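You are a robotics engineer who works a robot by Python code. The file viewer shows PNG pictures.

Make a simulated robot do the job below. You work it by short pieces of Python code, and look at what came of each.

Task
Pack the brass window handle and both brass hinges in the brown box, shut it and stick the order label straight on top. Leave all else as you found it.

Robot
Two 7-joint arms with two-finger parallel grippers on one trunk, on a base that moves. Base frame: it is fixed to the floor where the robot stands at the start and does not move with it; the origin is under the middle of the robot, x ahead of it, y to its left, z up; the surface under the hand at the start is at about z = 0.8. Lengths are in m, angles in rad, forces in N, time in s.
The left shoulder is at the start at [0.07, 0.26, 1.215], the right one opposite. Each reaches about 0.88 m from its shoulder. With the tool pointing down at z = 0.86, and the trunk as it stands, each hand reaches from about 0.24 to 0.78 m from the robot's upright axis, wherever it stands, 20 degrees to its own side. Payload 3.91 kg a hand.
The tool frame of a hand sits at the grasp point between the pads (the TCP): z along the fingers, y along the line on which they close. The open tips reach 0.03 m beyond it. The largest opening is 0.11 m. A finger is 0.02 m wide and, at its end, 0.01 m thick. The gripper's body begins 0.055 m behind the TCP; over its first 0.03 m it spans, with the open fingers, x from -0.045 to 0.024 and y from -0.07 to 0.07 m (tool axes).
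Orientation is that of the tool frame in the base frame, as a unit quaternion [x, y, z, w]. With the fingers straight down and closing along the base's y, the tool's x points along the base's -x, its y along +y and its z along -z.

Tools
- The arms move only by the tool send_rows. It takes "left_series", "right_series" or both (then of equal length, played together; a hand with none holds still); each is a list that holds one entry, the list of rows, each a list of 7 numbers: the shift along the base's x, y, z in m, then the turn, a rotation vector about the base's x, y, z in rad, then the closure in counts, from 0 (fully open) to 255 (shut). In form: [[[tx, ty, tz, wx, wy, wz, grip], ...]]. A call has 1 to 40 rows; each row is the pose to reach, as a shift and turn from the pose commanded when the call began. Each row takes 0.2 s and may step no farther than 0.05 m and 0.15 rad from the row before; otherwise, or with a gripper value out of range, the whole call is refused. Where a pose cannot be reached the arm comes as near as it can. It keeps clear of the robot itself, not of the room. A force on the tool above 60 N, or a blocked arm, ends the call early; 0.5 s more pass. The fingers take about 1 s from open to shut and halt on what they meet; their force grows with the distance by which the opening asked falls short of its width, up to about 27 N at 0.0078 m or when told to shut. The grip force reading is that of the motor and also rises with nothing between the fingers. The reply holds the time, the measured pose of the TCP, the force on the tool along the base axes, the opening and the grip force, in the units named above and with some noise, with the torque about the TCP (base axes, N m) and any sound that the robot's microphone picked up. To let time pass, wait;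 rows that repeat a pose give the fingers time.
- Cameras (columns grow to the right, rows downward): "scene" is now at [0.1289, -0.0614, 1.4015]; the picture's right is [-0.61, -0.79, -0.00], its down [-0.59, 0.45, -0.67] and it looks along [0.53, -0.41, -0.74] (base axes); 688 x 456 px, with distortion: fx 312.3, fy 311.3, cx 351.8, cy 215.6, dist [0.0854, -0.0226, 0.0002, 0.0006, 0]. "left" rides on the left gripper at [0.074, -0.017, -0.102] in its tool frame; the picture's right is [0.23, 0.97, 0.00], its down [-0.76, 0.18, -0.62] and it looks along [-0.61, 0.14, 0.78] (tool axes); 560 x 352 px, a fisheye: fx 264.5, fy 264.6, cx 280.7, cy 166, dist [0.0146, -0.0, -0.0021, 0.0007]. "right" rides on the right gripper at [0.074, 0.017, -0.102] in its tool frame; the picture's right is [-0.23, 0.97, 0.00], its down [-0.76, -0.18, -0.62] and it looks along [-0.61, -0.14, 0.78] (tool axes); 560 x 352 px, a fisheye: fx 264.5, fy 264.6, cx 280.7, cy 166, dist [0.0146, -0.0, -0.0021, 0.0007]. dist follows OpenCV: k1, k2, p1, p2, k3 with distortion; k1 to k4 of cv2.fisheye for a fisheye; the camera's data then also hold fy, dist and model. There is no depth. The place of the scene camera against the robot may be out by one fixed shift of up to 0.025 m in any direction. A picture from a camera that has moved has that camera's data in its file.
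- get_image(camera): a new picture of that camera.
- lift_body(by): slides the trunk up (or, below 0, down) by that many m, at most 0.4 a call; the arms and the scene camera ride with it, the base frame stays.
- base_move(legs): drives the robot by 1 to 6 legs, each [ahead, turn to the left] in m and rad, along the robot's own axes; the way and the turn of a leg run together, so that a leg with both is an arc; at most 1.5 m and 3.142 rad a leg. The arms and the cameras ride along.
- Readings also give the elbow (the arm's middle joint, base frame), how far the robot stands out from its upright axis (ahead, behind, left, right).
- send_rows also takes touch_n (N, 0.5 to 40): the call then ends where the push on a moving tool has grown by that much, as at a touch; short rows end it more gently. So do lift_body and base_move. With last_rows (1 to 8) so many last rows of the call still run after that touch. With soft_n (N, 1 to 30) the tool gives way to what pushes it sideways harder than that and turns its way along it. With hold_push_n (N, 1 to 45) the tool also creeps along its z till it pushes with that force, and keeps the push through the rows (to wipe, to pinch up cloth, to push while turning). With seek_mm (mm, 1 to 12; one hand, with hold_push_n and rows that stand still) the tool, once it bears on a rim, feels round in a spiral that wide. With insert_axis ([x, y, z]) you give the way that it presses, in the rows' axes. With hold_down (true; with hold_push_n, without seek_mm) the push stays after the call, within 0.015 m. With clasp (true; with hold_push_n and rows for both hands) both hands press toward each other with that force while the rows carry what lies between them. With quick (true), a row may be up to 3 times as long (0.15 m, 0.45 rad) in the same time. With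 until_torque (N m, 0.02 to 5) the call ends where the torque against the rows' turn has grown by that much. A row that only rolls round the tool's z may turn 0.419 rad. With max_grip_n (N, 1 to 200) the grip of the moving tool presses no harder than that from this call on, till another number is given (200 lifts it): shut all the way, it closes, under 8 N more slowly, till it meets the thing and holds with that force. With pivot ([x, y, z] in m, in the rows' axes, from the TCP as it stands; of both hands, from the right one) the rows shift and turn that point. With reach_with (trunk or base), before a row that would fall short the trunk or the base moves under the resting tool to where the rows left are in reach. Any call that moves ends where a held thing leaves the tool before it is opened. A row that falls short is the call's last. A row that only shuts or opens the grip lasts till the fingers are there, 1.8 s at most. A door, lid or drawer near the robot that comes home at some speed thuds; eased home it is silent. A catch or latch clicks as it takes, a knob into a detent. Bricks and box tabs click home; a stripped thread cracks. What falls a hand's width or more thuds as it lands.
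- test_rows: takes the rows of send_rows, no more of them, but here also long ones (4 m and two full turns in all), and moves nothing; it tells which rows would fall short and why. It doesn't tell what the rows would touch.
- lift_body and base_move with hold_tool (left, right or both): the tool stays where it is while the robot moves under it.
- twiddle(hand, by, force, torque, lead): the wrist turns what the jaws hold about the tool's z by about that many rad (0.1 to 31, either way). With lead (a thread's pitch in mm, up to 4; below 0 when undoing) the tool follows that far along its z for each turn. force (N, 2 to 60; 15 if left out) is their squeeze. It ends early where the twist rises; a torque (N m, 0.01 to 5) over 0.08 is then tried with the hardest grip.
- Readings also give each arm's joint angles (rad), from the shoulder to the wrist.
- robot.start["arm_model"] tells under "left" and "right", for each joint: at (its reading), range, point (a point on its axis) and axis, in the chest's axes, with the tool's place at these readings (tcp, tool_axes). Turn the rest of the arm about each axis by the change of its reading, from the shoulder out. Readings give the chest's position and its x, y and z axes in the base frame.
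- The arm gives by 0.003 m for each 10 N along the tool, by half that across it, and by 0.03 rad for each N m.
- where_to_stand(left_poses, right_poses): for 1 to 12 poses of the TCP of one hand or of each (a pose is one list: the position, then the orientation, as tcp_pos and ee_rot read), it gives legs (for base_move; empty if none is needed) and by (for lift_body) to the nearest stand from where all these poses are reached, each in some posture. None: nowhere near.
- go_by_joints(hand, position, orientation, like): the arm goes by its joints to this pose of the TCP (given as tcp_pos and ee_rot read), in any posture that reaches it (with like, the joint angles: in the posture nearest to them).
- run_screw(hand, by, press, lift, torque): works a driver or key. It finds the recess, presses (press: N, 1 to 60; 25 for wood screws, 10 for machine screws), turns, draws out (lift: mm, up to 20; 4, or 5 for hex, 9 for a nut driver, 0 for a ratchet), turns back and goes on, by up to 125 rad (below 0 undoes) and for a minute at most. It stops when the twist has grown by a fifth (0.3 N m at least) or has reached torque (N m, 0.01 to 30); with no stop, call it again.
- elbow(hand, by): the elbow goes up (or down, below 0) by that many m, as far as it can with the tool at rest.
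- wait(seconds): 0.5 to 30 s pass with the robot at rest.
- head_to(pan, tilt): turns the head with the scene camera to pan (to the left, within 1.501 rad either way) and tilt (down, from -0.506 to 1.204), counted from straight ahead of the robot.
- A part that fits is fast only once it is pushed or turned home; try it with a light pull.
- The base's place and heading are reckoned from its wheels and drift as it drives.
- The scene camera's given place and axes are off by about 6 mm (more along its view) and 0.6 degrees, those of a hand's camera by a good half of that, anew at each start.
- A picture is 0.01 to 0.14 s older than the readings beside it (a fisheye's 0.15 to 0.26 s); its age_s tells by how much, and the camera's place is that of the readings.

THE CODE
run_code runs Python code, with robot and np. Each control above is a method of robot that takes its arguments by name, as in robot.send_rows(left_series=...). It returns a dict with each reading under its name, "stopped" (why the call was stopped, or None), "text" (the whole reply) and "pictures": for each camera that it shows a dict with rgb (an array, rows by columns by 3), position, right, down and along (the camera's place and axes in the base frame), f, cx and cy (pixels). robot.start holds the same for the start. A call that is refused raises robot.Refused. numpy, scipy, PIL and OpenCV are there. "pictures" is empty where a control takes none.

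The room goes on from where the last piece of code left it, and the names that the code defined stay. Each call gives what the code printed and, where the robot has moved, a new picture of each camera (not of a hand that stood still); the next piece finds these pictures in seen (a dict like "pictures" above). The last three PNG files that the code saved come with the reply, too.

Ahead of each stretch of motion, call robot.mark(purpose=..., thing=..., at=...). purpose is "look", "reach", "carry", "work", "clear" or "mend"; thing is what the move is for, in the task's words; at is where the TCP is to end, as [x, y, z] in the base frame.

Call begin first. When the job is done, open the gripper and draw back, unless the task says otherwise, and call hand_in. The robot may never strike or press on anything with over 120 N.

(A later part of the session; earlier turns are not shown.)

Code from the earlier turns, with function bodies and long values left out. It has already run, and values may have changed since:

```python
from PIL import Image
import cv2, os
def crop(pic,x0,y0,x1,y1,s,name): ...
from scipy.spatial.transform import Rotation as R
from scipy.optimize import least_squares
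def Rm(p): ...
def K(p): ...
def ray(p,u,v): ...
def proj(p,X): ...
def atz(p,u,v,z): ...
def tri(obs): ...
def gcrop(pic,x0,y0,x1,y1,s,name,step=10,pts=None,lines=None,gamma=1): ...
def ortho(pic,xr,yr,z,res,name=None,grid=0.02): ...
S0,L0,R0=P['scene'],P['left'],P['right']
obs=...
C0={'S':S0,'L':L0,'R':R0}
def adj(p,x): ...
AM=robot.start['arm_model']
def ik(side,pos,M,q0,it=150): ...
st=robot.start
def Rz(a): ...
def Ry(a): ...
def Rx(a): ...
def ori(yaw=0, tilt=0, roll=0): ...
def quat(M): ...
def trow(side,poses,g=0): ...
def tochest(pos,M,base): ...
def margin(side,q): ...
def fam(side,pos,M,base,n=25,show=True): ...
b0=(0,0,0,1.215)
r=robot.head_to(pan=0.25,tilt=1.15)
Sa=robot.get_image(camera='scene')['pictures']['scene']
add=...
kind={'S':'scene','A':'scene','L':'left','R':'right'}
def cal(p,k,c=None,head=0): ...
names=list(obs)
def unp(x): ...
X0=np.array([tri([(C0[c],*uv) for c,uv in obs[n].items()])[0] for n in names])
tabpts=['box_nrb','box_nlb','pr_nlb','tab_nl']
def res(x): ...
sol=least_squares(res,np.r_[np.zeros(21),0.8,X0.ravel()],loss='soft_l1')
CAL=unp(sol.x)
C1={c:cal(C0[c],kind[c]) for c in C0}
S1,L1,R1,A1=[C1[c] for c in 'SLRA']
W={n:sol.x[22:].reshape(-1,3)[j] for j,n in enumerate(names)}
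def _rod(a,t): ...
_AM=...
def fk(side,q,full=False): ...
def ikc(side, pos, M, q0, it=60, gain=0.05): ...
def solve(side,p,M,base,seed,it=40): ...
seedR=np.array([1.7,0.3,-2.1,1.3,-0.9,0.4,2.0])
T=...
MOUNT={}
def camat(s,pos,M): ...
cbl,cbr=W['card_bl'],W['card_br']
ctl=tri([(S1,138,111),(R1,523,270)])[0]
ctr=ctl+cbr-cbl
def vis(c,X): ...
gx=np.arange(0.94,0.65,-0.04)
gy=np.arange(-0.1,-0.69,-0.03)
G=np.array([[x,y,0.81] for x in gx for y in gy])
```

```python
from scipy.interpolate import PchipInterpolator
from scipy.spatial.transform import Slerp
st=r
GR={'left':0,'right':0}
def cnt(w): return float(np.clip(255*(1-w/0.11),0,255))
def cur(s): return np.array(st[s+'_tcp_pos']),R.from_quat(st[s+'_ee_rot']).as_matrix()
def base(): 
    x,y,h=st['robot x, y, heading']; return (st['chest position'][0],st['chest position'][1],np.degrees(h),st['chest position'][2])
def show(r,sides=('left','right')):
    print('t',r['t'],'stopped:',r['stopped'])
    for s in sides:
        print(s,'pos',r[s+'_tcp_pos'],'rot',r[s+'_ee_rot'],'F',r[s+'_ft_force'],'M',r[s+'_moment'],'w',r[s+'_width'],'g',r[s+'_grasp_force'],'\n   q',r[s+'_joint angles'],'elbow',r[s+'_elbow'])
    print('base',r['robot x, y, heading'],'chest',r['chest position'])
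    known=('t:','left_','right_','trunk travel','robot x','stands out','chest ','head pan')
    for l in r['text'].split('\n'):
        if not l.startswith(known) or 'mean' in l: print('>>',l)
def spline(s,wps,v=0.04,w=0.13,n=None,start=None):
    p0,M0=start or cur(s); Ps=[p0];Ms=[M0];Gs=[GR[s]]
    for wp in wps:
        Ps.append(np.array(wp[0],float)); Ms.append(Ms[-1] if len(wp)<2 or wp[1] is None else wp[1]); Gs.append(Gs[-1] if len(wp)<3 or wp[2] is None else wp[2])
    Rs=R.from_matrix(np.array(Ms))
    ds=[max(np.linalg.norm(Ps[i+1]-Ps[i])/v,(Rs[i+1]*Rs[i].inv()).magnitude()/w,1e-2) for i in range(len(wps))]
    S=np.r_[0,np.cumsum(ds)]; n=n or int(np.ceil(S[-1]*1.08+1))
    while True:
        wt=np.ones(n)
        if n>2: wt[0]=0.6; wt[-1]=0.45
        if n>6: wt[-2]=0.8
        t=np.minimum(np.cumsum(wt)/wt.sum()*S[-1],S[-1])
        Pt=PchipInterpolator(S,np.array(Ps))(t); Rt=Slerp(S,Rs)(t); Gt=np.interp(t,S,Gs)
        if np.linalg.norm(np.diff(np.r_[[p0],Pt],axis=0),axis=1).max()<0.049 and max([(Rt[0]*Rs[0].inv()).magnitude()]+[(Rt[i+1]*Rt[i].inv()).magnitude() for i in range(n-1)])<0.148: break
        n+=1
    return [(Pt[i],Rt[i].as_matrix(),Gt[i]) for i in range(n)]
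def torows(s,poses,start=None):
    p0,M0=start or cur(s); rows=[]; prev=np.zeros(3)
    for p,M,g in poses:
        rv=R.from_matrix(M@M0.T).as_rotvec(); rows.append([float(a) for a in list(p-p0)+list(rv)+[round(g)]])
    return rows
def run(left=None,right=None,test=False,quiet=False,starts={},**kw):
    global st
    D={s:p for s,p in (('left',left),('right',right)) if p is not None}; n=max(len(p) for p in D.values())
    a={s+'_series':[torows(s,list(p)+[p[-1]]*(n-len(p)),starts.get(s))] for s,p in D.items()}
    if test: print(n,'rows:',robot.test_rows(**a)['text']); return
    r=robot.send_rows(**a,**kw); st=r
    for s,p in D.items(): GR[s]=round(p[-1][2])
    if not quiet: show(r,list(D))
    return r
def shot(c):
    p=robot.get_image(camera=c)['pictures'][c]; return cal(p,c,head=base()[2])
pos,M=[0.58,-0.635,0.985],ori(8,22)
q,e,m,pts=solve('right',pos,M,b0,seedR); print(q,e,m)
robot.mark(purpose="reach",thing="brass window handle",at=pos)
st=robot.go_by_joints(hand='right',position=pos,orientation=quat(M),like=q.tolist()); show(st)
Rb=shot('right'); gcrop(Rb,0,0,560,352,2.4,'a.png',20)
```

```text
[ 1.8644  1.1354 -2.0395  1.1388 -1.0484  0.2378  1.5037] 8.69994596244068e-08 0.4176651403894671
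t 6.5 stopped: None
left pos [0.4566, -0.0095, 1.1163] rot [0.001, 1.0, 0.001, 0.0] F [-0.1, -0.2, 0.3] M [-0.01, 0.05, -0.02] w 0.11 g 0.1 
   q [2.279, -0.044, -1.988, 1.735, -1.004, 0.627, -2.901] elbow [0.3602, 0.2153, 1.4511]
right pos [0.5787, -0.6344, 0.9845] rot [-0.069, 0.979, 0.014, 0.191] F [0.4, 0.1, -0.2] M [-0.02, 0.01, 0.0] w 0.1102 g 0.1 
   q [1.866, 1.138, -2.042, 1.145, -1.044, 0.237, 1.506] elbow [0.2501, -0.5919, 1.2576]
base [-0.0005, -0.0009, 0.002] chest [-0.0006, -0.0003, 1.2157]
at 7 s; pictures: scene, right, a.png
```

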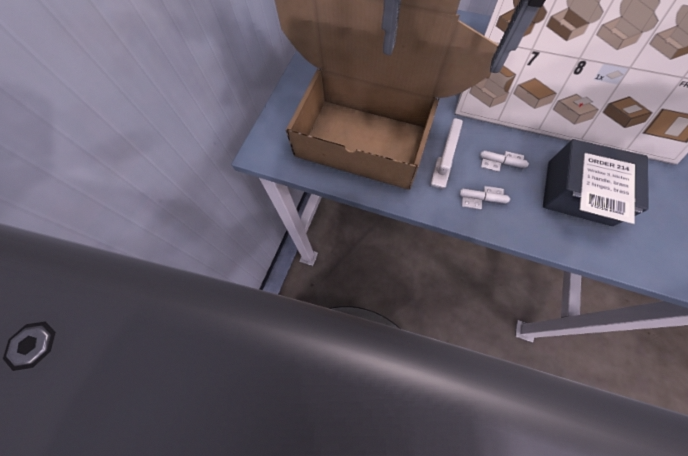

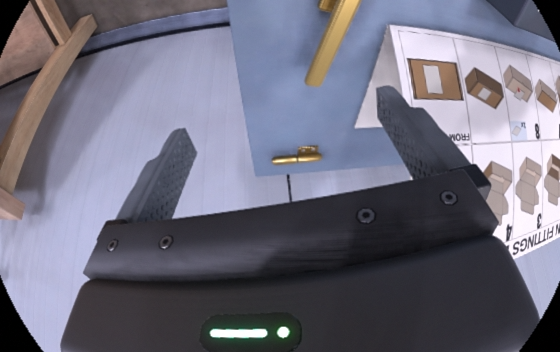

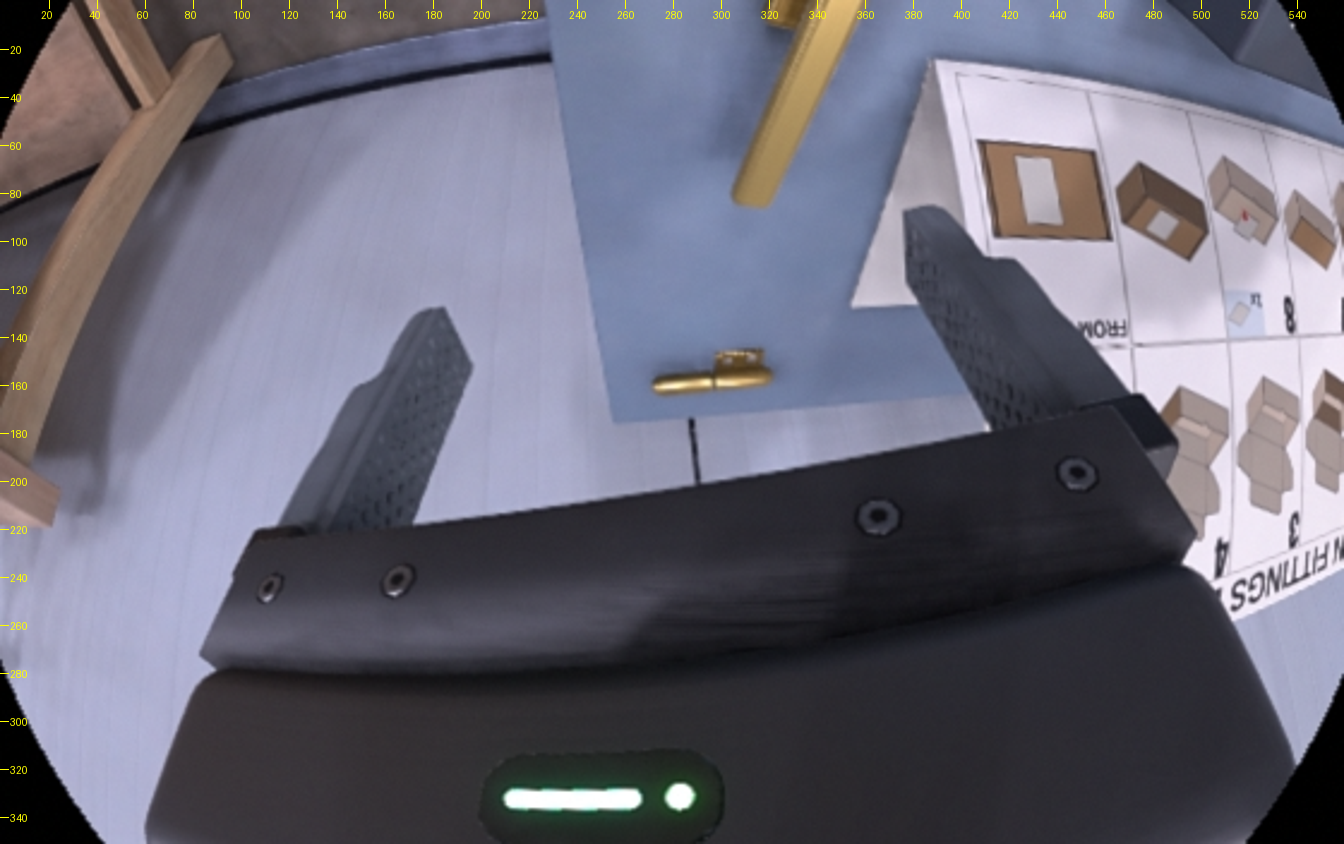

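```python
TZ=0.804
print('hinge ends',atz(Rb,271.5,160,TZ+0.009),atz(Rb,321.5,156,TZ+0.009),tri([(Rb,271.5,160),(S1,355.5,120.3)]))
print('card back',atz(Rb,354,127,TZ),'corner',atz(Rb,254.5,175.5,TZ),atz(Rb,401,163,TZ))
print('tip',tri([(Rb,311.5,85),(S1,380.8,148.3),(L1,14.7,118.5),(R1,252.5,192)]))
print('lever edges',atz(Rb,305,82,0.84),atz(Rb,319.5,85,0.84),atz(Rb,340,2,0.84),atz(Rb,360,2,0.84))
print('card back left',atz(R1,505,200,TZ))
ims=[ortho(p,(0.3,1.05),(-0.72,0.4),TZ,0.0017,None,0.1) for p in (S1,A1,R1,L1)]
w,h=ims[0].size; im=Image.new('RGB',(2*w,2*h))
for i,a in enumerate(ims): im.paste(a,((i%2)*w,(i//2)*h))
im.save('a.png')
ortho(Rb,(0.55,1.0),(-0.72,-0.3),TZ,0.0005,'b.png',0.02)
gcrop(Rb,260,0,420,180,6,'c.png')
```

```text
hinge ends [ 0.8668 -0.659   0.813 ] [ 0.8725 -0.5704  0.813 ] (array([ 0.8734, -0.6595,  0.8097]), [[-0.0, 0.4], [0.0, 0.2]])
card back [ 0.8082 -0.5186  0.804 ] corner [ 0.9334 -0.6996  0.804 ] [ 0.9542 -0.3852  0.804 ]
tip (array([ 0.6767, -0.5965,  0.8384]), [[-0.1, 1.0], [-0.5, 0.1], [-0.2, -0.5], [-0.3, -0.2]])
lever edges [ 0.6682 -0.6038  0.84  ] [ 0.6748 -0.5877  0.84  ] [ 0.5749 -0.5723  0.84  ] [ 0.575  -0.5541  0.84  ]
card back left [0.933  0.0851 0.804 ]
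at 7 s; pictures: a.png, b.png, c.png
```

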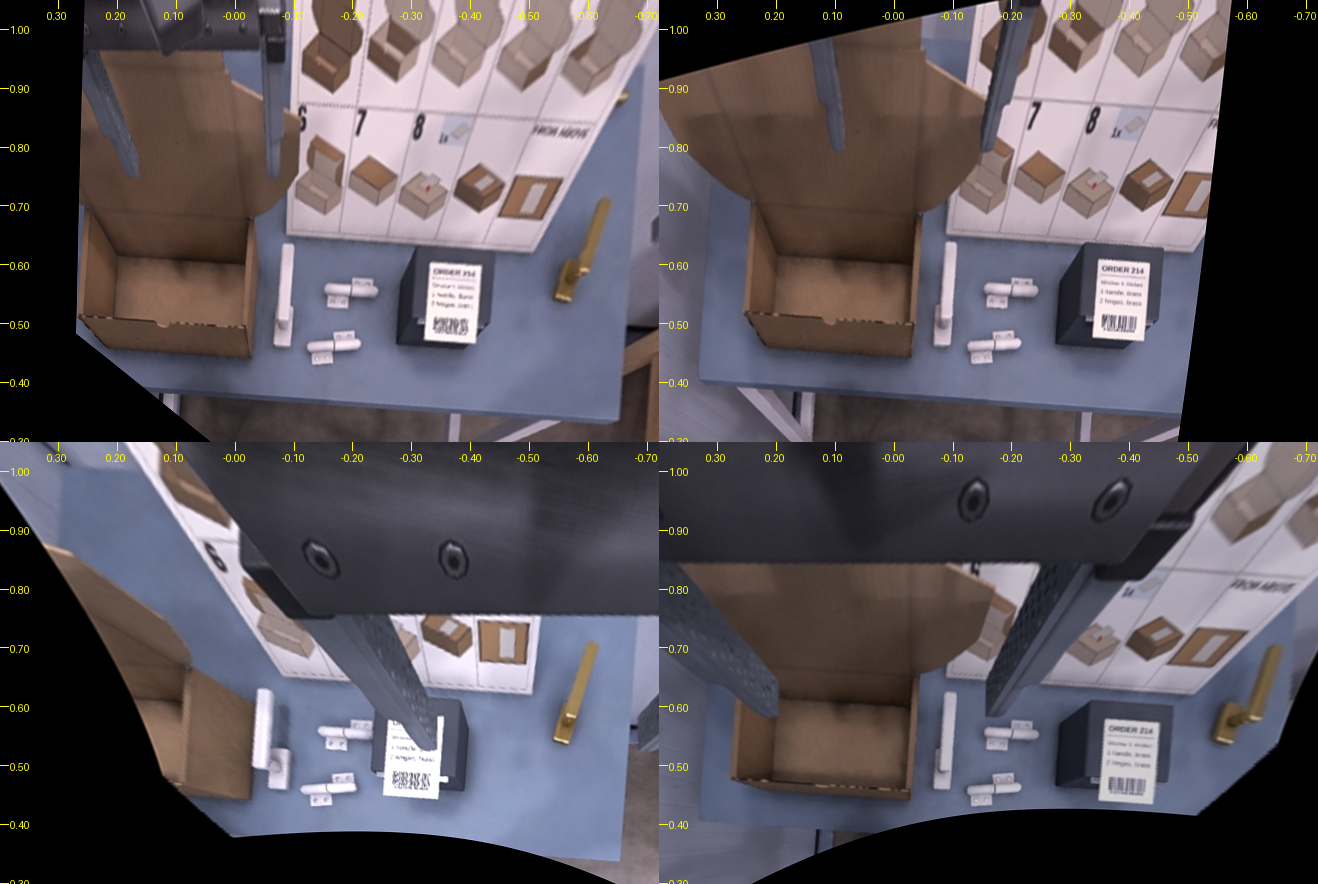

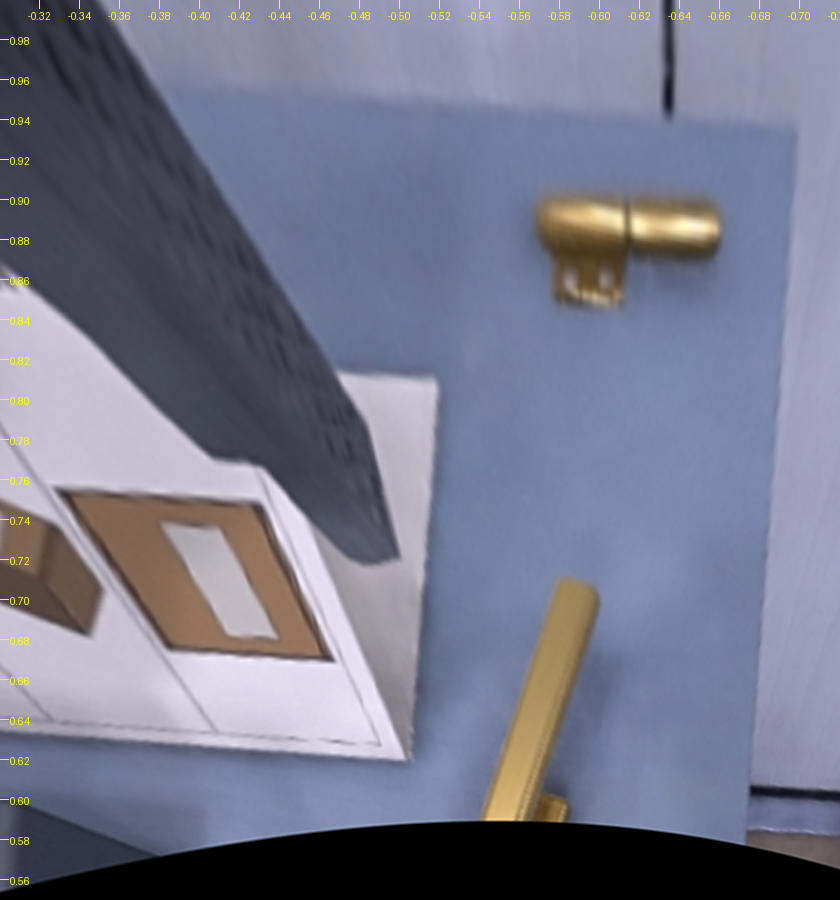

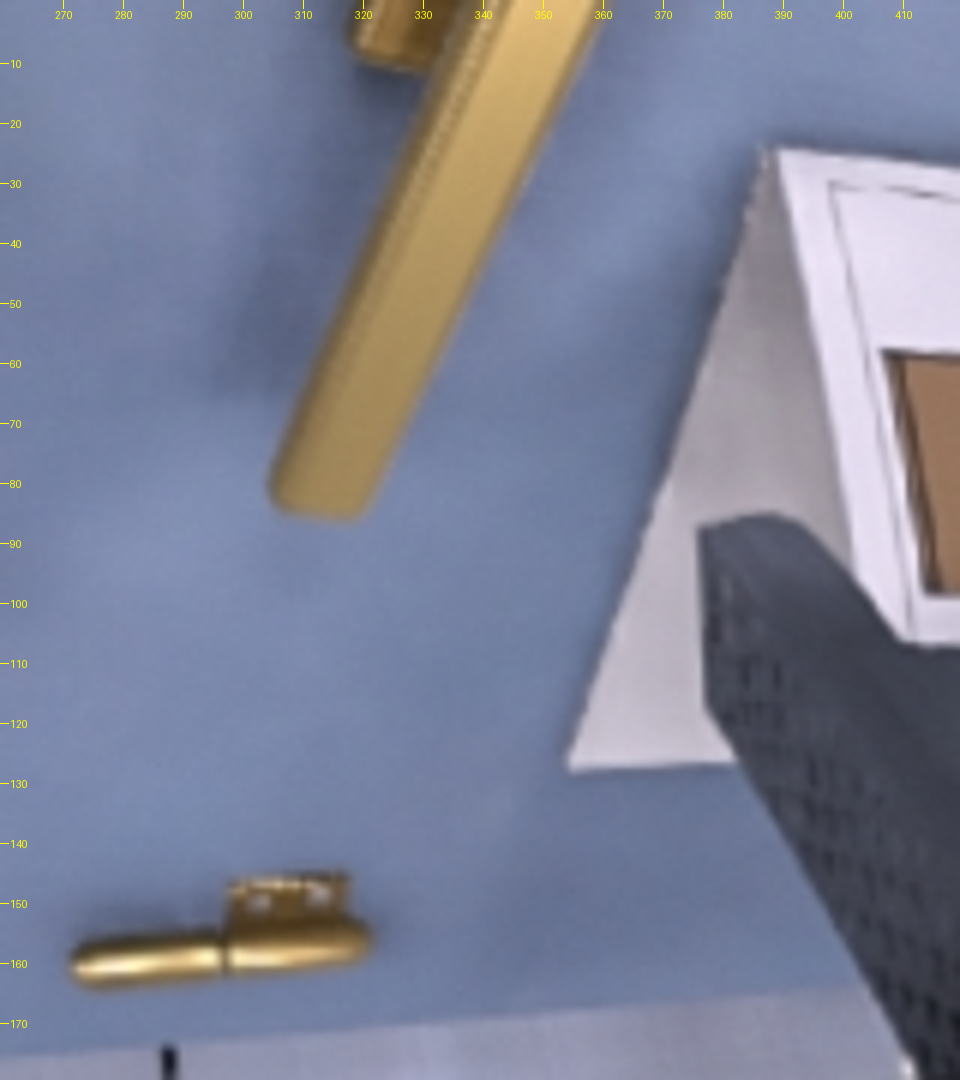

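```python
YB=-4.0; fB=Rz(YB)[:,0]; uB=Rz(YB)[:,1]; Hc=np.array([0.6065,0.0845,0.888])
def B(f,u,z): return np.r_[(Hc+f*fB+u*uB)[:2],z]
T=[('hinge',[0.872,-0.622,0.837],ori(86,15)),('hlook',[0.85,-0.66,1.05],ori(80,28)),('boxH',B(-0.112,-0.02,0.853),ori(86)),('boxHup',B(-0.112,-0.02,0.97),ori(86)),('boxh',B(-0.06,-0.045,0.84),ori(-4,15)),('boxhup',B(-0.08,-0.045,0.96),ori(-4,15))]
out=[]
for bx,by in [(0.17,-0.27),(0.18,-0.2),(0.185,-0.13),(0.14,-0.2)]:
  for h in (15,25,35,45):
    for cz in (1.13,1.215):
        b=(bx,by,h,cz); o=[solve('right',p,M,b,seedR,25) for n,p,M in T]
        sc=[round(float(m if e<1e-3 else -e*5),2) for q,e,m,pts in o]; out.append((min(sc),b,sc))
out.sort(key=lambda a:-a[0])
for o in out[:10]: print(o)
hg=np.array([0.5967,-0.5705,0.85])
pth=spline('right',[(hg+[-0.003,-0.008,0.06],ori(-14,4),cnt(0.065)),(hg,ori(-18),cnt(0.06))],v=0.03)
run(right=pth,test=True)
print(solve('right',hg,ori(-18),base(),st['right_joint angles'])[:3])
```

```text
(-0.55, (0.14, -0.2, 15, 1.215), [0.11, -0.04, -0.08, -0.07, -0.28, -0.55])
(-0.58, (0.17, -0.27, 15, 1.215), [0.4, 0.28, -0.34, -0.38, -0.32, -0.58])
(-0.59, (0.14, -0.2, 15, 1.13), [0.13, -0.23, -0.07, -0.06, -0.45, -0.59])
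(-0.61, (0.17, -0.27, 25, 1.215), [0.44, 0.06, -0.1, -0.08, -0.28, -0.61])
(-0.66, (0.17, -0.27, 15, 1.13), [0.37, 0.15, -0.34, -0.4, -0.48, -0.66])
(-0.66, (0.14, -0.2, 25, 1.215), [0.34, -0.02, 0.09, 0.12, -0.43, -0.66])
(-0.67, (0.17, -0.27, 25, 1.13), [0.34, -0.03, -0.09, -0.08, -0.5, -0.67])
(-0.67, (0.18, -0.2, 15, 1.215), [0.36, 0.17, -0.12, -0.11, -0.38, -0.67])
(-0.68, (0.14, -0.2, 25, 1.13), [0.3, -0.17, 0.11, 0.14, -0.58, -0.68])
(-0.7, (0.17, -0.27, 35, 1.215), [0.46, 0.0, 0.1, 0.12, -0.38, -0.7])
8 rows: every row is in reach
(array([ 1.5235,  0.6779, -2.187 ,  0.6308, -1.1222,  0.4826,  1.9638]), np.float64(2.2458308204975032e-07), np.float64(0.3439144117034345))
at 7 s; pictures: scene
```

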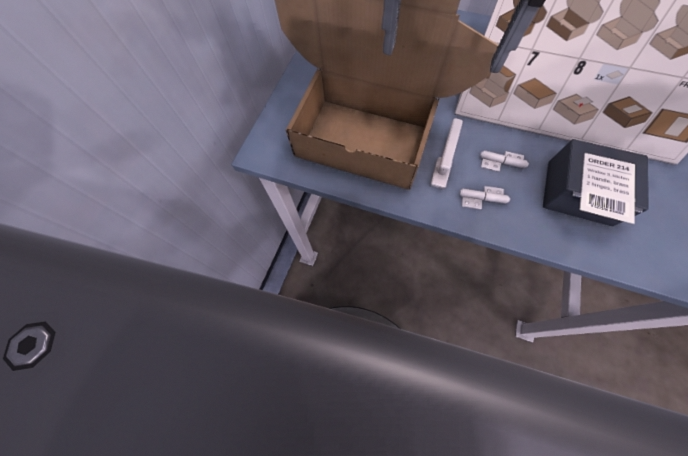

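```python
def lean(M,a,yaw=YB): return Rz(yaw)@Ry(-a)@Rz(-yaw)@M
T=[('hinge',[0.872,-0.615,0.837],ori(86,0)),('hlook',[0.83,-0.66,1.03],ori(70,22)),('boxH',B(-0.062,-0.02,0.853),lean(ori(86),15)),('boxHup',B(-0.09,-0.02,0.97),lean(ori(86),15)),('boxh',B(-0.097,-0.048,0.84),ori(86)),('boxh2',B(-0.097,0.048,0.84),ori(86))]
out=[]
for bx,by in [(0,0),(0.17,-0.27),(0.18,-0.2),(0.185,-0.13),(0.14,-0.2),(0.14,-0.13),(0.19,-0.05)]:
  for h in ((0,) if bx==0 else (5,15,25,35)):
    for cz in (1.15,1.215,1.27):
        b=(bx,by,h,cz); o=[solve('right',p,M,b,seedR,25) for n,p,M in T]
        sc=[round(float(m if e<1e-3 else -e*5),2) for q,e,m,pts in o]; out.append((min(sc),b,sc))
        if bx==0: print(out[-1])
out.sort(key=lambda a:-a[0])
for o in out[:12]: print(o)
```

```text
(-1.39, (0, 0, 0, 1.15), [-1.39, -0.98, 0.14, 0.16, 0.21, -0.05])
(-1.45, (0, 0, 0, 1.215), [-1.45, -0.97, 0.13, 0.14, 0.2, -0.07])
(-1.48, (0, 0, 0, 1.27), [-1.48, -0.96, 0.13, 0.14, 0.18, -0.09])
(0.11, (0.18, -0.2, 35, 1.215), [0.37, 0.11, 0.15, 0.12, 0.3, 0.11])
(0.11, (0.14, -0.13, 25, 1.27), [0.15, 0.12, 0.18, 0.13, 0.31, 0.11])
(0.1, (0.18, -0.2, 35, 1.27), [0.46, 0.12, 0.15, 0.11, 0.29, 0.1])
(0.09, (0.185, -0.13, 35, 1.215), [0.39, 0.11, 0.23, 0.09, 0.33, 0.25])
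(0.08, (0.185, -0.13, 35, 1.27), [0.44, 0.08, 0.24, 0.11, 0.37, 0.25])
(0.02, (0.185, -0.13, 25, 1.27), [0.42, 0.02, 0.1, 0.05, 0.25, 0.07])
(0.0, (0.14, -0.2, 35, 1.215), [0.4, 0.0, 0.22, 0.19, 0.36, 0.15])
(0.0, (0.14, -0.2, 35, 1.27), [0.44, 0.0, 0.22, 0.17, 0.35, 0.14])
(-0.01, (0.14, -0.13, 35, 1.27), [0.37, -0.01, 0.28, 0.25, 0.4, 0.31])
(-0.01, (0.19, -0.05, 35, 1.15), [0.17, 0.49, -0.01, -0.01, 0.09, 0.28])
(-0.03, (0.14, -0.13, 25, 1.215), [0.25, -0.03, 0.17, 0.15, 0.31, 0.12])
(-0.04, (0.14, -0.2, 25, 1.15), [0.27, -0.04, 0.05, 0.04, 0.18, -0.04])
at 7 s; pictures: none, as the robot has not moved
```

```python
robot.mark(purpose="reach",thing="brass window handle",at=hg.tolist())
run(right=pth)
Rc=shot('right')
p,M=cur('right')
gcrop(Rc,100,0,480,240,3.4,'a.png',20,lines=[[W['bh_head'],W['bh_tip']],[p+M@[0,-0.03,0.02],p+M@[0,0.03,0.02]]],pts=[p+M@[0,0,0.012]])
```

```text
t 8.5 stopped: None
right pos [0.5989, -0.5693, 0.8496] rot [0.157, 0.988, -0.001, -0.003] F [0.4, -0.1, 0.1] M [-0.04, -0.03, -0.01] w 0.0608 g 0.0 
   q [1.51, 0.661, -2.152, 0.578, -1.162, 0.478, 1.918] elbow [0.3846, -0.4728, 1.1785]
base [-0.0005, -0.0009, 0.002] chest [0.0008, -0.0004, 1.215]
>> right joints allow a turn about the tool's z of: [1.396, -5.236]
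at 9 s; pictures: scene, right, a.png
```

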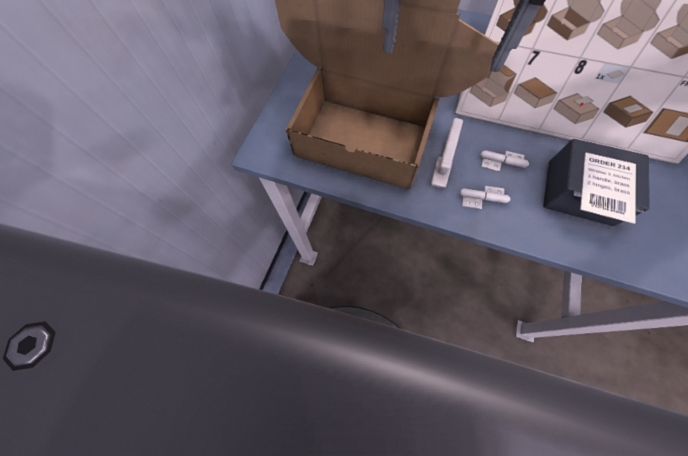

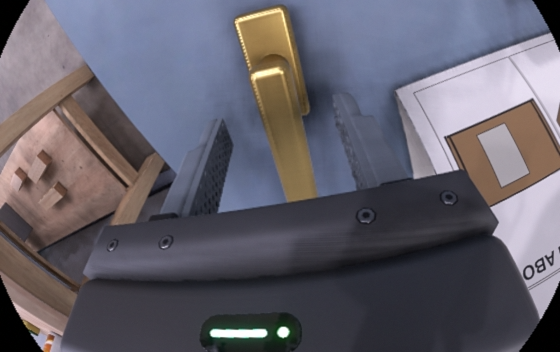

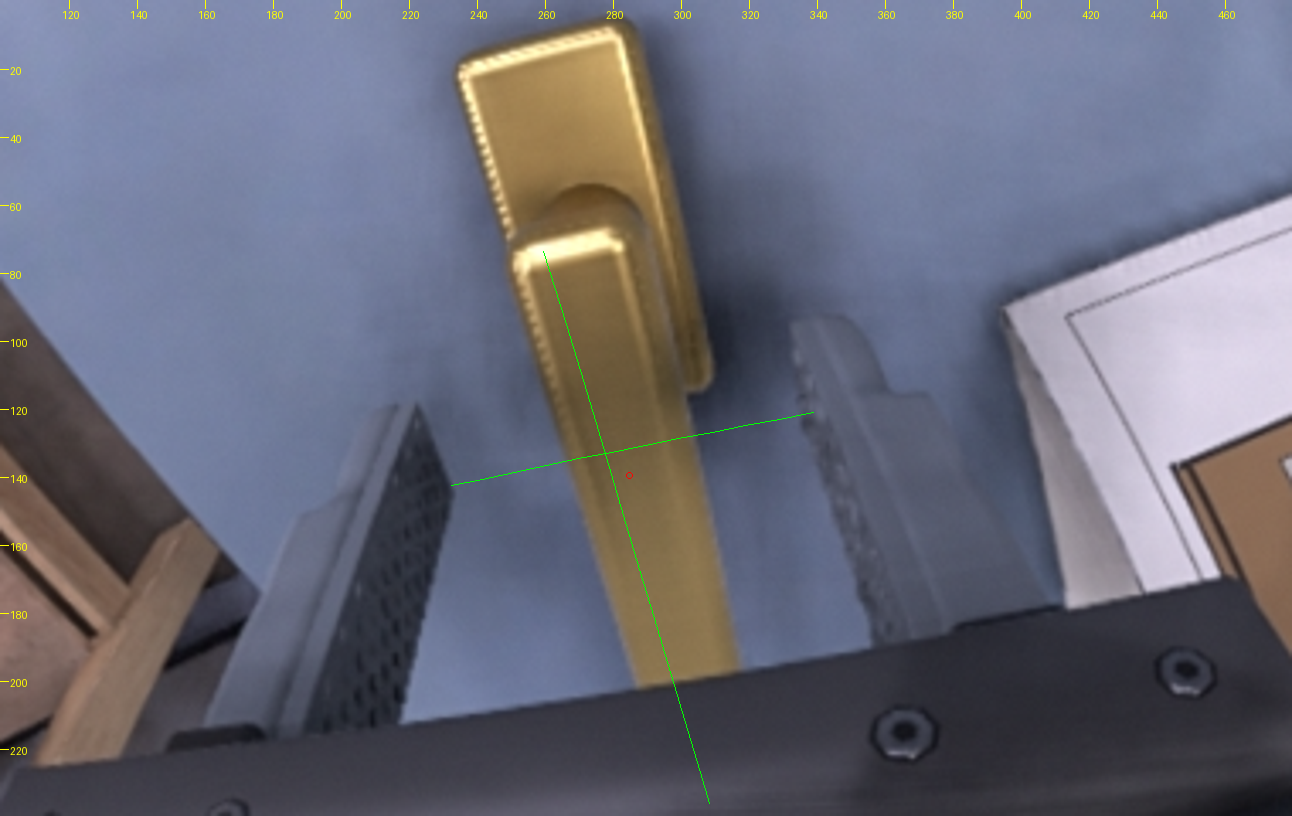

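```python
print(proj(Rc,[p+M@[a,b*0.0304,0.03] for a in (0.01,-0.01) for b in (-1,1)]))
print(tri([(Rc,267,73),(S1,398.5,173.3),(L1,12,73),(R1,252.7,140)]),tri([(Rc,258,14),(S1,400.5,188),(L1,21.3,57),(R1,255,118)]))
def grip(s,g,n=1,**kw):
    global st
    st=robot.send_rows(**{s+'_series':[[[0,0,0,0,0,0,round(g)]]*n]},**kw); GR[s]=round(g); show(st,[s]); return st
grip('right',255)
def sim(side,poses,b=None,q=None,every=3):
    b=b or base(); q=np.array(q if q is not None else st[side+'_joint angles'])
    for i,(p,M,g) in enumerate(poses):
        q,e,m,pts=solve(side,p,M,b,q,10)
        if i%every==0 or i==len(poses)-1 or e>1e-3: print(i,p.round(3),'e %.3f m %.2f'%(e,m),q.round(2),'elb',pts[3].round(2),'wr',pts[5].round(2))
    return q
ML=Ry(-50)@ori(180)
p,M=cur('left')
pl=spline('left',[([0.5,-0.01,1.25],Ry(-15)@ori(60)),([0.6,-0.01,1.34],Ry(-35)@ori(120)),([0.69,-0.01,1.36],ML)],v=0.045,w=0.145)
sim('left',pl); run(left=pl,test=True)
pl2=spline('left',[([0.5,-0.01,1.25],Ry(-15)@ori(-60)),([0.6,-0.01,1.34],Ry(-35)@ori(-120)),([0.69,-0.01,1.36],ML)],v=0.045,w=0.145)
sim('left',pl2); run(left=pl2,test=True)
```

```text
[[228.6411 118.9558]
 [333.8704  96.5958]
 [239.4372 146.6404]
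 [338.0984 127.0554]]
(array([ 0.5617, -0.5587,  0.8407]), [[-5.3, -0.5], [-0.4, 0.5], [-0.4, 0.7], [0.7, 0.0]]) (array([ 0.5383, -0.5507,  0.8107]), [[-4.0, -2.1], [0.2, 0.3], [0.1, 1.2], [0.5, 0.1]])
t 9.5 stopped: None
right pos [0.5989, -0.5718, 0.851] rot [0.158, 0.987, 0.0, -0.002] F [0.0, 0.1, 1.1] M [0.02, -0.01, -0.02] w 0.0195 g 26.6 
   q [1.508, 0.658, -2.157, 0.569, -1.161, 0.485, 1.916] elbow [0.3834, -0.4717, 1.176]
base [-0.0005, -0.0009, 0.002] chest [0.0004, -0.0006, 1.2143]
>> left_mean force: [0.02, -0.05, 0.19]
>> right_mean force: [0.05, 0.07, 0.24]
>> right joints allow a turn about the tool's z of: [1.396, -5.236]
0 [ 0.459 -0.009  1.126] e 0.000 m 0.19 [ 2.33 -0.05 -2.02  1.74 -0.94  0.65 -2.81] elb [0.35 0.21 1.46] wr [ 0.46 -0.01  1.32]
3 [ 0.47 -0.01  1.18] e 0.000 m 0.38 [ 2.43 -0.03 -1.99  1.71 -0.98  0.67 -2.47] elb [0.33 0.22 1.49] wr [ 0.45 -0.    1.37]
6 [ 0.488 -0.01   1.227] e 0.000 m 0.36 [ 2.5  -0.04 -1.99  1.62 -1.05  0.69 -2.17] elb [0.3  0.22 1.51] wr [ 0.45 -0.01  1.41]
9 [ 0.512 -0.01   1.268] e 0.000 m 0.34 [ 2.55 -0.06 -2.01  1.52 -1.09  0.69 -1.88] elb [0.29 0.21 1.52] wr [ 0.45 -0.01  1.45]
12 [ 0.548 -0.01   1.306] e 0.000 m 0.32 [ 2.57 -0.08 -2.04  1.4  -1.1   0.64 -1.61] elb [0.28 0.2  1.52] wr [ 0.47 -0.    1.48]
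15 [ 0.588 -0.01   1.335] e 0.000 m 0.27 [ 2.56 -0.13 -2.09  1.25 -1.13  0.58 -1.34] elb [0.29 0.18 1.52] wr [ 0.48 -0.01  1.49]
18 [ 0.622 -0.01   1.347] e 0.000 m 0.25 [ 2.52 -0.15 -2.09  1.15 -1.13  0.48 -1.03] elb [0.3  0.18 1.51] wr [ 0.5  -0.01  1.5 ]
21 [ 0.655 -0.01   1.356] e 0.000 m 0.24 [ 2.47 -0.16 -2.07  1.06 -1.13  0.37 -0.71] elb [0.31 0.17 1.49] wr [ 0.52 -0.    1.49]
24 [ 0.685 -0.01   1.36 ] e 0.000 m 0.21 [ 2.41 -0.19 -2.07  0.95 -1.14  0.27 -0.42] elb [0.33 0.16 1.48] wr [ 0.54 -0.01  1.48]
25 [ 0.69 -0.01  1.36] e 0.000 m 0.20 [ 2.4  -0.2  -2.07  0.93 -1.14  0.25 -0.37] elb [0.33 0.16 1.47] wr [ 0.54 -0.01  1.48]
26 rows: left hand would fall short: row 26 (row 26: joint 3 at its end (1 is at the shoulder); short by 0.005 m and 4.346 rad; another posture of the arm reaches the last pose; with reach_with the robot looks for a place from which the rows are in reach)
0 [ 0.459 -0.009  1.126] e 0.000 m 0.06 [ 2.37 -0.08 -2.08  1.74 -0.87  0.68 -2.94] elb [0.34 0.2  1.47] wr [ 0.46 -0.01  1.32]
3 [ 0.47 -0.01  1.18] e 0.008 m 0.00 [ 2.76 -0.31 -2.57  1.75 -0.09  0.83 -3.  ] elb [0.23 0.13 1.53] wr [ 0.44 -0.02  1.37]
4 [ 0.476 -0.01   1.197] e 0.033 m 0.00 [ 2.82 -0.34 -2.57  1.74 -0.04  0.84 -3.  ] elb [0.21 0.12 1.54] wr [ 0.43 -0.03  1.38]
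5 [ 0.482 -0.01   1.213] e 0.060 m 0.00 [ 2.87 -0.36 -2.57  1.73  0.02  0.84 -3.  ] elb [0.19 0.11 1.54] wr [ 0.42 -0.04  1.4 ]
6 [ 0.489 -0.01   1.228] e 0.086 m 0.00 [ 2.92 -0.38 -2.57  1.71  0.07  0.86 -3.  ] elb [0.17 0.1  1.54] wr [ 0.41 -0.05  1.41]
7 [ 0.496 -0.01   1.242] e 0.113 m 0.00 [ 2.95 -0.4  -2.57  1.68  0.12  0.89 -3.  ] elb [0.16 0.1  1.55] wr [ 0.4  -0.06  1.43]
8 [ 0.503 -0.01   1.255] e 0.140 m 0.00 [ 2.96 -0.4  -2.57  1.61  0.19  0.97 -3.  ] elb [0.16 0.1  1.55] wr [ 0.4  -0.08  1.45]
9 [ 0.512 -0.01   1.268] e 0.167 m 0.00 [ 2.97 -0.4  -2.57  1.53  0.28  1.08 -3.  ] elb [0.15 0.1  1.55] wr [ 0.39 -0.09  1.47]
10 [ 0.523 -0.01   1.282] e 0.192 m 0.00 [ 2.97 -0.4  -2.57  1.41  0.43  1.26 -3.  ] elb [0.15 0.1  1.55] wr [ 0.38 -0.11  1.51]
11 [ 0.535 -0.01   1.294] e 0.213 m 0.00 [ 2.97 -0.4  -2.57  1.27  0.63  1.45 -3.  ] elb [0.15 0.1  1.55] wr [ 0.36 -0.12  1.54]
12 [ 0.548 -0.01   1.307] e 0.230 m 0.00 [ 2.97 -0.4  -2.57  1.17  0.85  1.61 -3.  ] elb [0.15 0.1  1.55] wr [ 0.34 -0.13  1.57]
13 [ 0.561 -0.01   1.318] e 0.244 m 0.00 [ 2.97 -0.4  -2.57  1.1   1.05  1.72 -3.  ] elb [0.15 0.1  1.55] wr [ 0.32 -0.13  1.59]
14 [ 0.575 -0.01   1.327] e 0.066 m 0.00 [ 2.21 -0.32 -2.57  0.26  1.47  2.01 -3.  ] elb [0.37 0.13 1.4 ] wr [ 0.52 -0.03  1.53]
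15 [ 0.588 -0.01   1.335] e 0.081 m 0.00 [ 2.22 -0.33 -2.57  0.26  1.47  2.01 -3.  ] elb [0.37 0.12 1.41] wr [ 0.52 -0.03  1.54]
16 [ 0.6  -0.01  1.34] e 0.107 m 0.00 [ 2.23 -0.34 -2.57  0.26  1.47  2.01 -3.  ] elb [0.36 0.12 1.41] wr [ 0.51 -0.04  1.54]
17 [ 0.611 -0.01   1.344] e 0.135 m 0.00 [ 2.25 -0.35 -2.57  0.29  1.47  2.01 -3.  ] elb [0.36 0.11 1.41] wr [ 0.5  -0.05  1.54]
18 [ 0.622 -0.01   1.347] e 0.165 m 0.00 [ 2.27 -0.36 -2.57  0.32  1.47  2.01 -3.  ] elb [0.35 0.11 1.42] wr [ 0.5  -0.06  1.55]
19 [ 0.633 -0.01   1.351] e 0.206 m 0.00 [ 2.15 -0.4  -2.57  0.03  1.47  2.01 -3.  ] elb [0.37 0.1  1.38] wr [ 0.51 -0.04  1.54]
20 [ 0.645 -0.01   1.354] e 0.239 m 0.00 [ 2.15 -0.4  -2.57  0.03  1.47  2.01 -3.  ] elb [0.37 0.1  1.38] wr [ 0.51 -0.04  1.54]
21 [ 0.655 -0.01   1.356] e 0.259 m 0.00 [ 2.32 -0.4  -2.57  0.38  1.47  2.01 -3.  ] elb [0.34 0.1  1.43] wr [ 0.47 -0.08  1.54]
22 [ 0.666 -0.01   1.358] e 0.305 m 0.00 [ 2.16 -0.4  -2.57  0.03  1.47  2.01 -3.  ] elb [0.37 0.1  1.38] wr [ 0.5  -0.04  1.54]
23 [ 0.677 -0.01   1.359] e 0.323 m 0.00 [ 2.36 -0.4  -2.57  0.45  1.47  2.01 -3.  ] elb [0.33 0.1  1.44] wr [ 0.47 -0.09  1.54]
24 [ 0.685 -0.01   1.36 ] e 0.366 m 0.00 [ 2.16 -0.4  -2.57  0.03  1.47  2.01 -3.  ] elb [0.37 0.1  1.38] wr [ 0.5  -0.04  1.55]
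25 [ 0.69 -0.01  1.36] e 0.364 m 0.00 [ 2.37 -0.4  -2.57  0.49  1.47  2.01 -3.  ] elb [0.33 0.1  1.44] wr [ 0.46 -0.09  1.54]
26 rows: left hand would fall short: row 4, 5, 6, 7, 8, 9, 10, 11, 12, 13, 14, 15, 16, 17, 18, 19, 20, 21, 22, 23, 24, 25, 26 (row 4: joint 3, 7 at its end (1 is at the shoulder); short by 0.004 m and 0.035 rad; another posture of the arm reaches the last pose; with reach_with the robot looks for a place from which the rows are in reach)
at 10 s; pictures: scene, right
```

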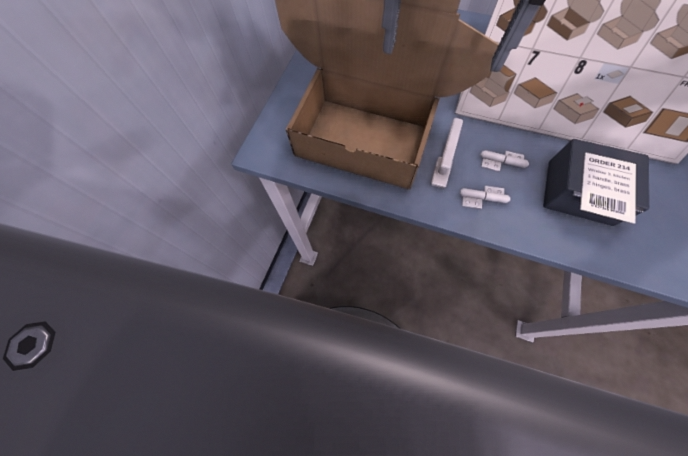

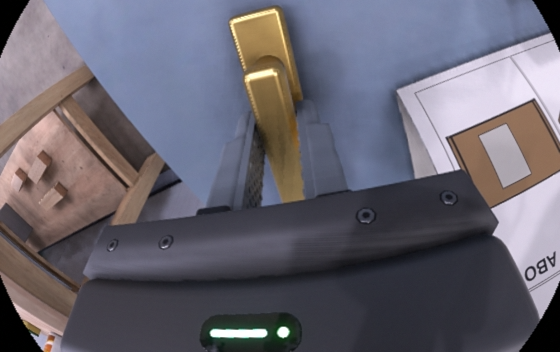

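```python
def torows(s,poses,start=None):
    p0,M0=start or cur(s); rows=[]; prev=np.zeros(3)
    for p,M,g in poses:
        rv=R.from_matrix(M@M0.T).as_rotvec(); a=np.linalg.norm(rv)
        if a>2:
            alt=rv*(1-2*np.pi/a)
            if np.linalg.norm(alt-prev)<np.linalg.norm(rv-prev): rv=alt
        prev=rv; rows.append([float(a) for a in list(p-p0)+list(rv)+[round(g)]])
    return rows
ML=Ry(-45)@ori(165)
pl=spline('left',[([0.5,-0.005,1.26],Ry(-15)@ori(55)),([0.6,0.0,1.35],Ry(-32)@ori(110)),([0.68,0.01,1.37],ML)],v=0.045,w=0.145)
pr=spline('right',[([0.59,-0.568,0.91],ori(-16)),([0.53,-0.48,0.99],ori(15,8)),([0.49,-0.25,1.0],ori(65,10)),([0.49,-0.07,0.995],lean(ori(84,5),8)),(B(-0.095,-0.025,0.975),lean(ori(86),15))],v=0.042,n=len(pl))
sim('right',pr); run(left=pl,right=pr,test=True)
```

```text
0 [ 0.596 -0.571  0.876] e 0.000 m 0.27 [ 1.58  0.71 -2.15  0.68 -1.19  0.44  1.93] elb [ 0.38 -0.49  1.2 ] wr [ 0.6  -0.57  1.07]
3 [ 0.567 -0.544  0.954] e 0.000 m 0.23 [ 1.86  0.91 -2.16  1.21 -1.23  0.28  1.94] elb [ 0.32 -0.54  1.27] wr [ 0.56 -0.55  1.14]
6 [ 0.529 -0.478  0.99 ] e 0.000 m 0.25 [ 2.03  1.02 -2.17  1.66 -1.21  0.17  1.92] elb [ 0.28 -0.57  1.3 ] wr [ 0.5  -0.49  1.18]
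9 [ 0.508 -0.399  0.996] e 0.000 m 0.29 [ 2.06  0.97 -2.16  1.88 -1.17  0.16  1.85] elb [ 0.29 -0.56  1.31] wr [ 0.48 -0.42  1.18]
12 [ 0.492 -0.303  1.   ] e 0.000 m 0.36 [ 2.03  0.82 -2.11  2.03 -1.1   0.16  1.8 ] elb [ 0.33 -0.52  1.32] wr [ 0.47 -0.33  1.19]
15 [ 0.49  -0.2    0.999] e 0.000 m 0.42 [ 2.    0.57 -2.06  2.06 -1.04  0.13  1.8 ] elb [ 0.38 -0.44  1.34] wr [ 0.47 -0.23  1.19]
18 [ 0.49  -0.087  0.996] e 0.000 m 0.44 [ 1.99  0.24 -2.03  1.98 -1.02  0.09  1.85] elb [ 0.42 -0.32  1.36] wr [ 0.46 -0.1   1.18]
21 [0.501 0.021 0.984] e 0.000 m 0.29 [ 1.98 -0.11 -2.04  1.73 -1.05  0.1   1.91] elb [ 0.42 -0.19  1.35] wr [0.46 0.02 1.17]
23 [0.51  0.066 0.975] e 0.000 m 0.15 [ 1.95 -0.25 -2.04  1.56 -1.09  0.12  1.88] elb [ 0.41 -0.14  1.33] wr [0.46 0.07 1.16]
24 rows: every row is in reach
at 10 s; pictures: scene
```

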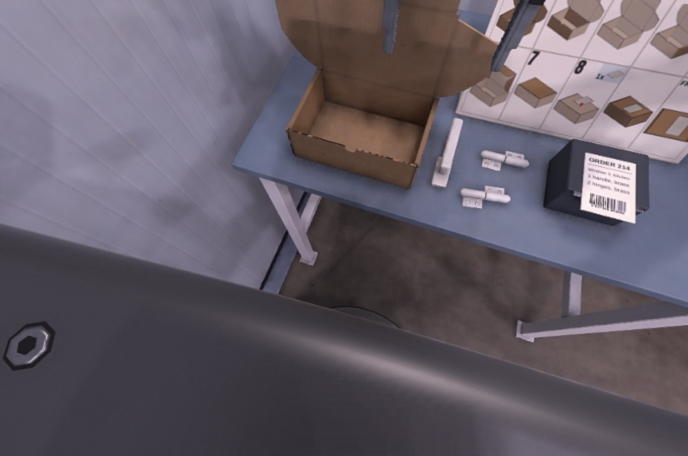

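```python
robot.mark(purpose="carry",thing="brass window handle",at=B(-0.062,-0.025,0.853).tolist())
run(left=pl,right=pr)
Ld=shot('left');Rd=shot('right');Sd=shot('scene')
gcrop(Ld,0,0,560,300,2.4,'a.png',20)
box=[[B(-0.156,-0.1235,0.888),B(-0.156,0.1235,0.888),B(0,0.1235,0.888),B(0,-0.1235,0.888),B(-0.156,-0.1235,0.888)]]
gcrop(Rd,0,0,560,300,2.4,'b.png',20,lines=box,gamma=0.7)
```

```text
t 14.8 stopped: None
left pos [0.6798, 0.0105, 1.3705] rot [0.916, -0.118, 0.38, -0.051] F [-0.3, 0.2, 0.2] M [0.0, -0.02, 0.01] w 0.11 g 0.0 
   q [2.395, -0.18, -2.005, 0.834, -1.26, 0.318, -0.771] elbow [0.3281, 0.1634, 1.4727]
right pos [0.5097, 0.0659, 0.9745] rot [-0.678, 0.723, -0.095, 0.089] F [-0.4, -0.1, -2.7] M [0.0, 0.05, 0.01] w 0.0195 g 27.0 
   q [1.885, -0.222, -1.943, 1.536, -1.206, 0.07, 1.82] elbow [0.4202, -0.1481, 1.3159]
base [-0.0005, -0.0009, 0.002] chest [-0.001, 0.0006, 1.2143]
>> left joints allow a turn about the tool's z of: [2.618, -3.84]
>> right joints allow a turn about the tool's z of: [1.222, -2.443]
at 15 s; pictures: scene, right, left, a.png, b.png
```

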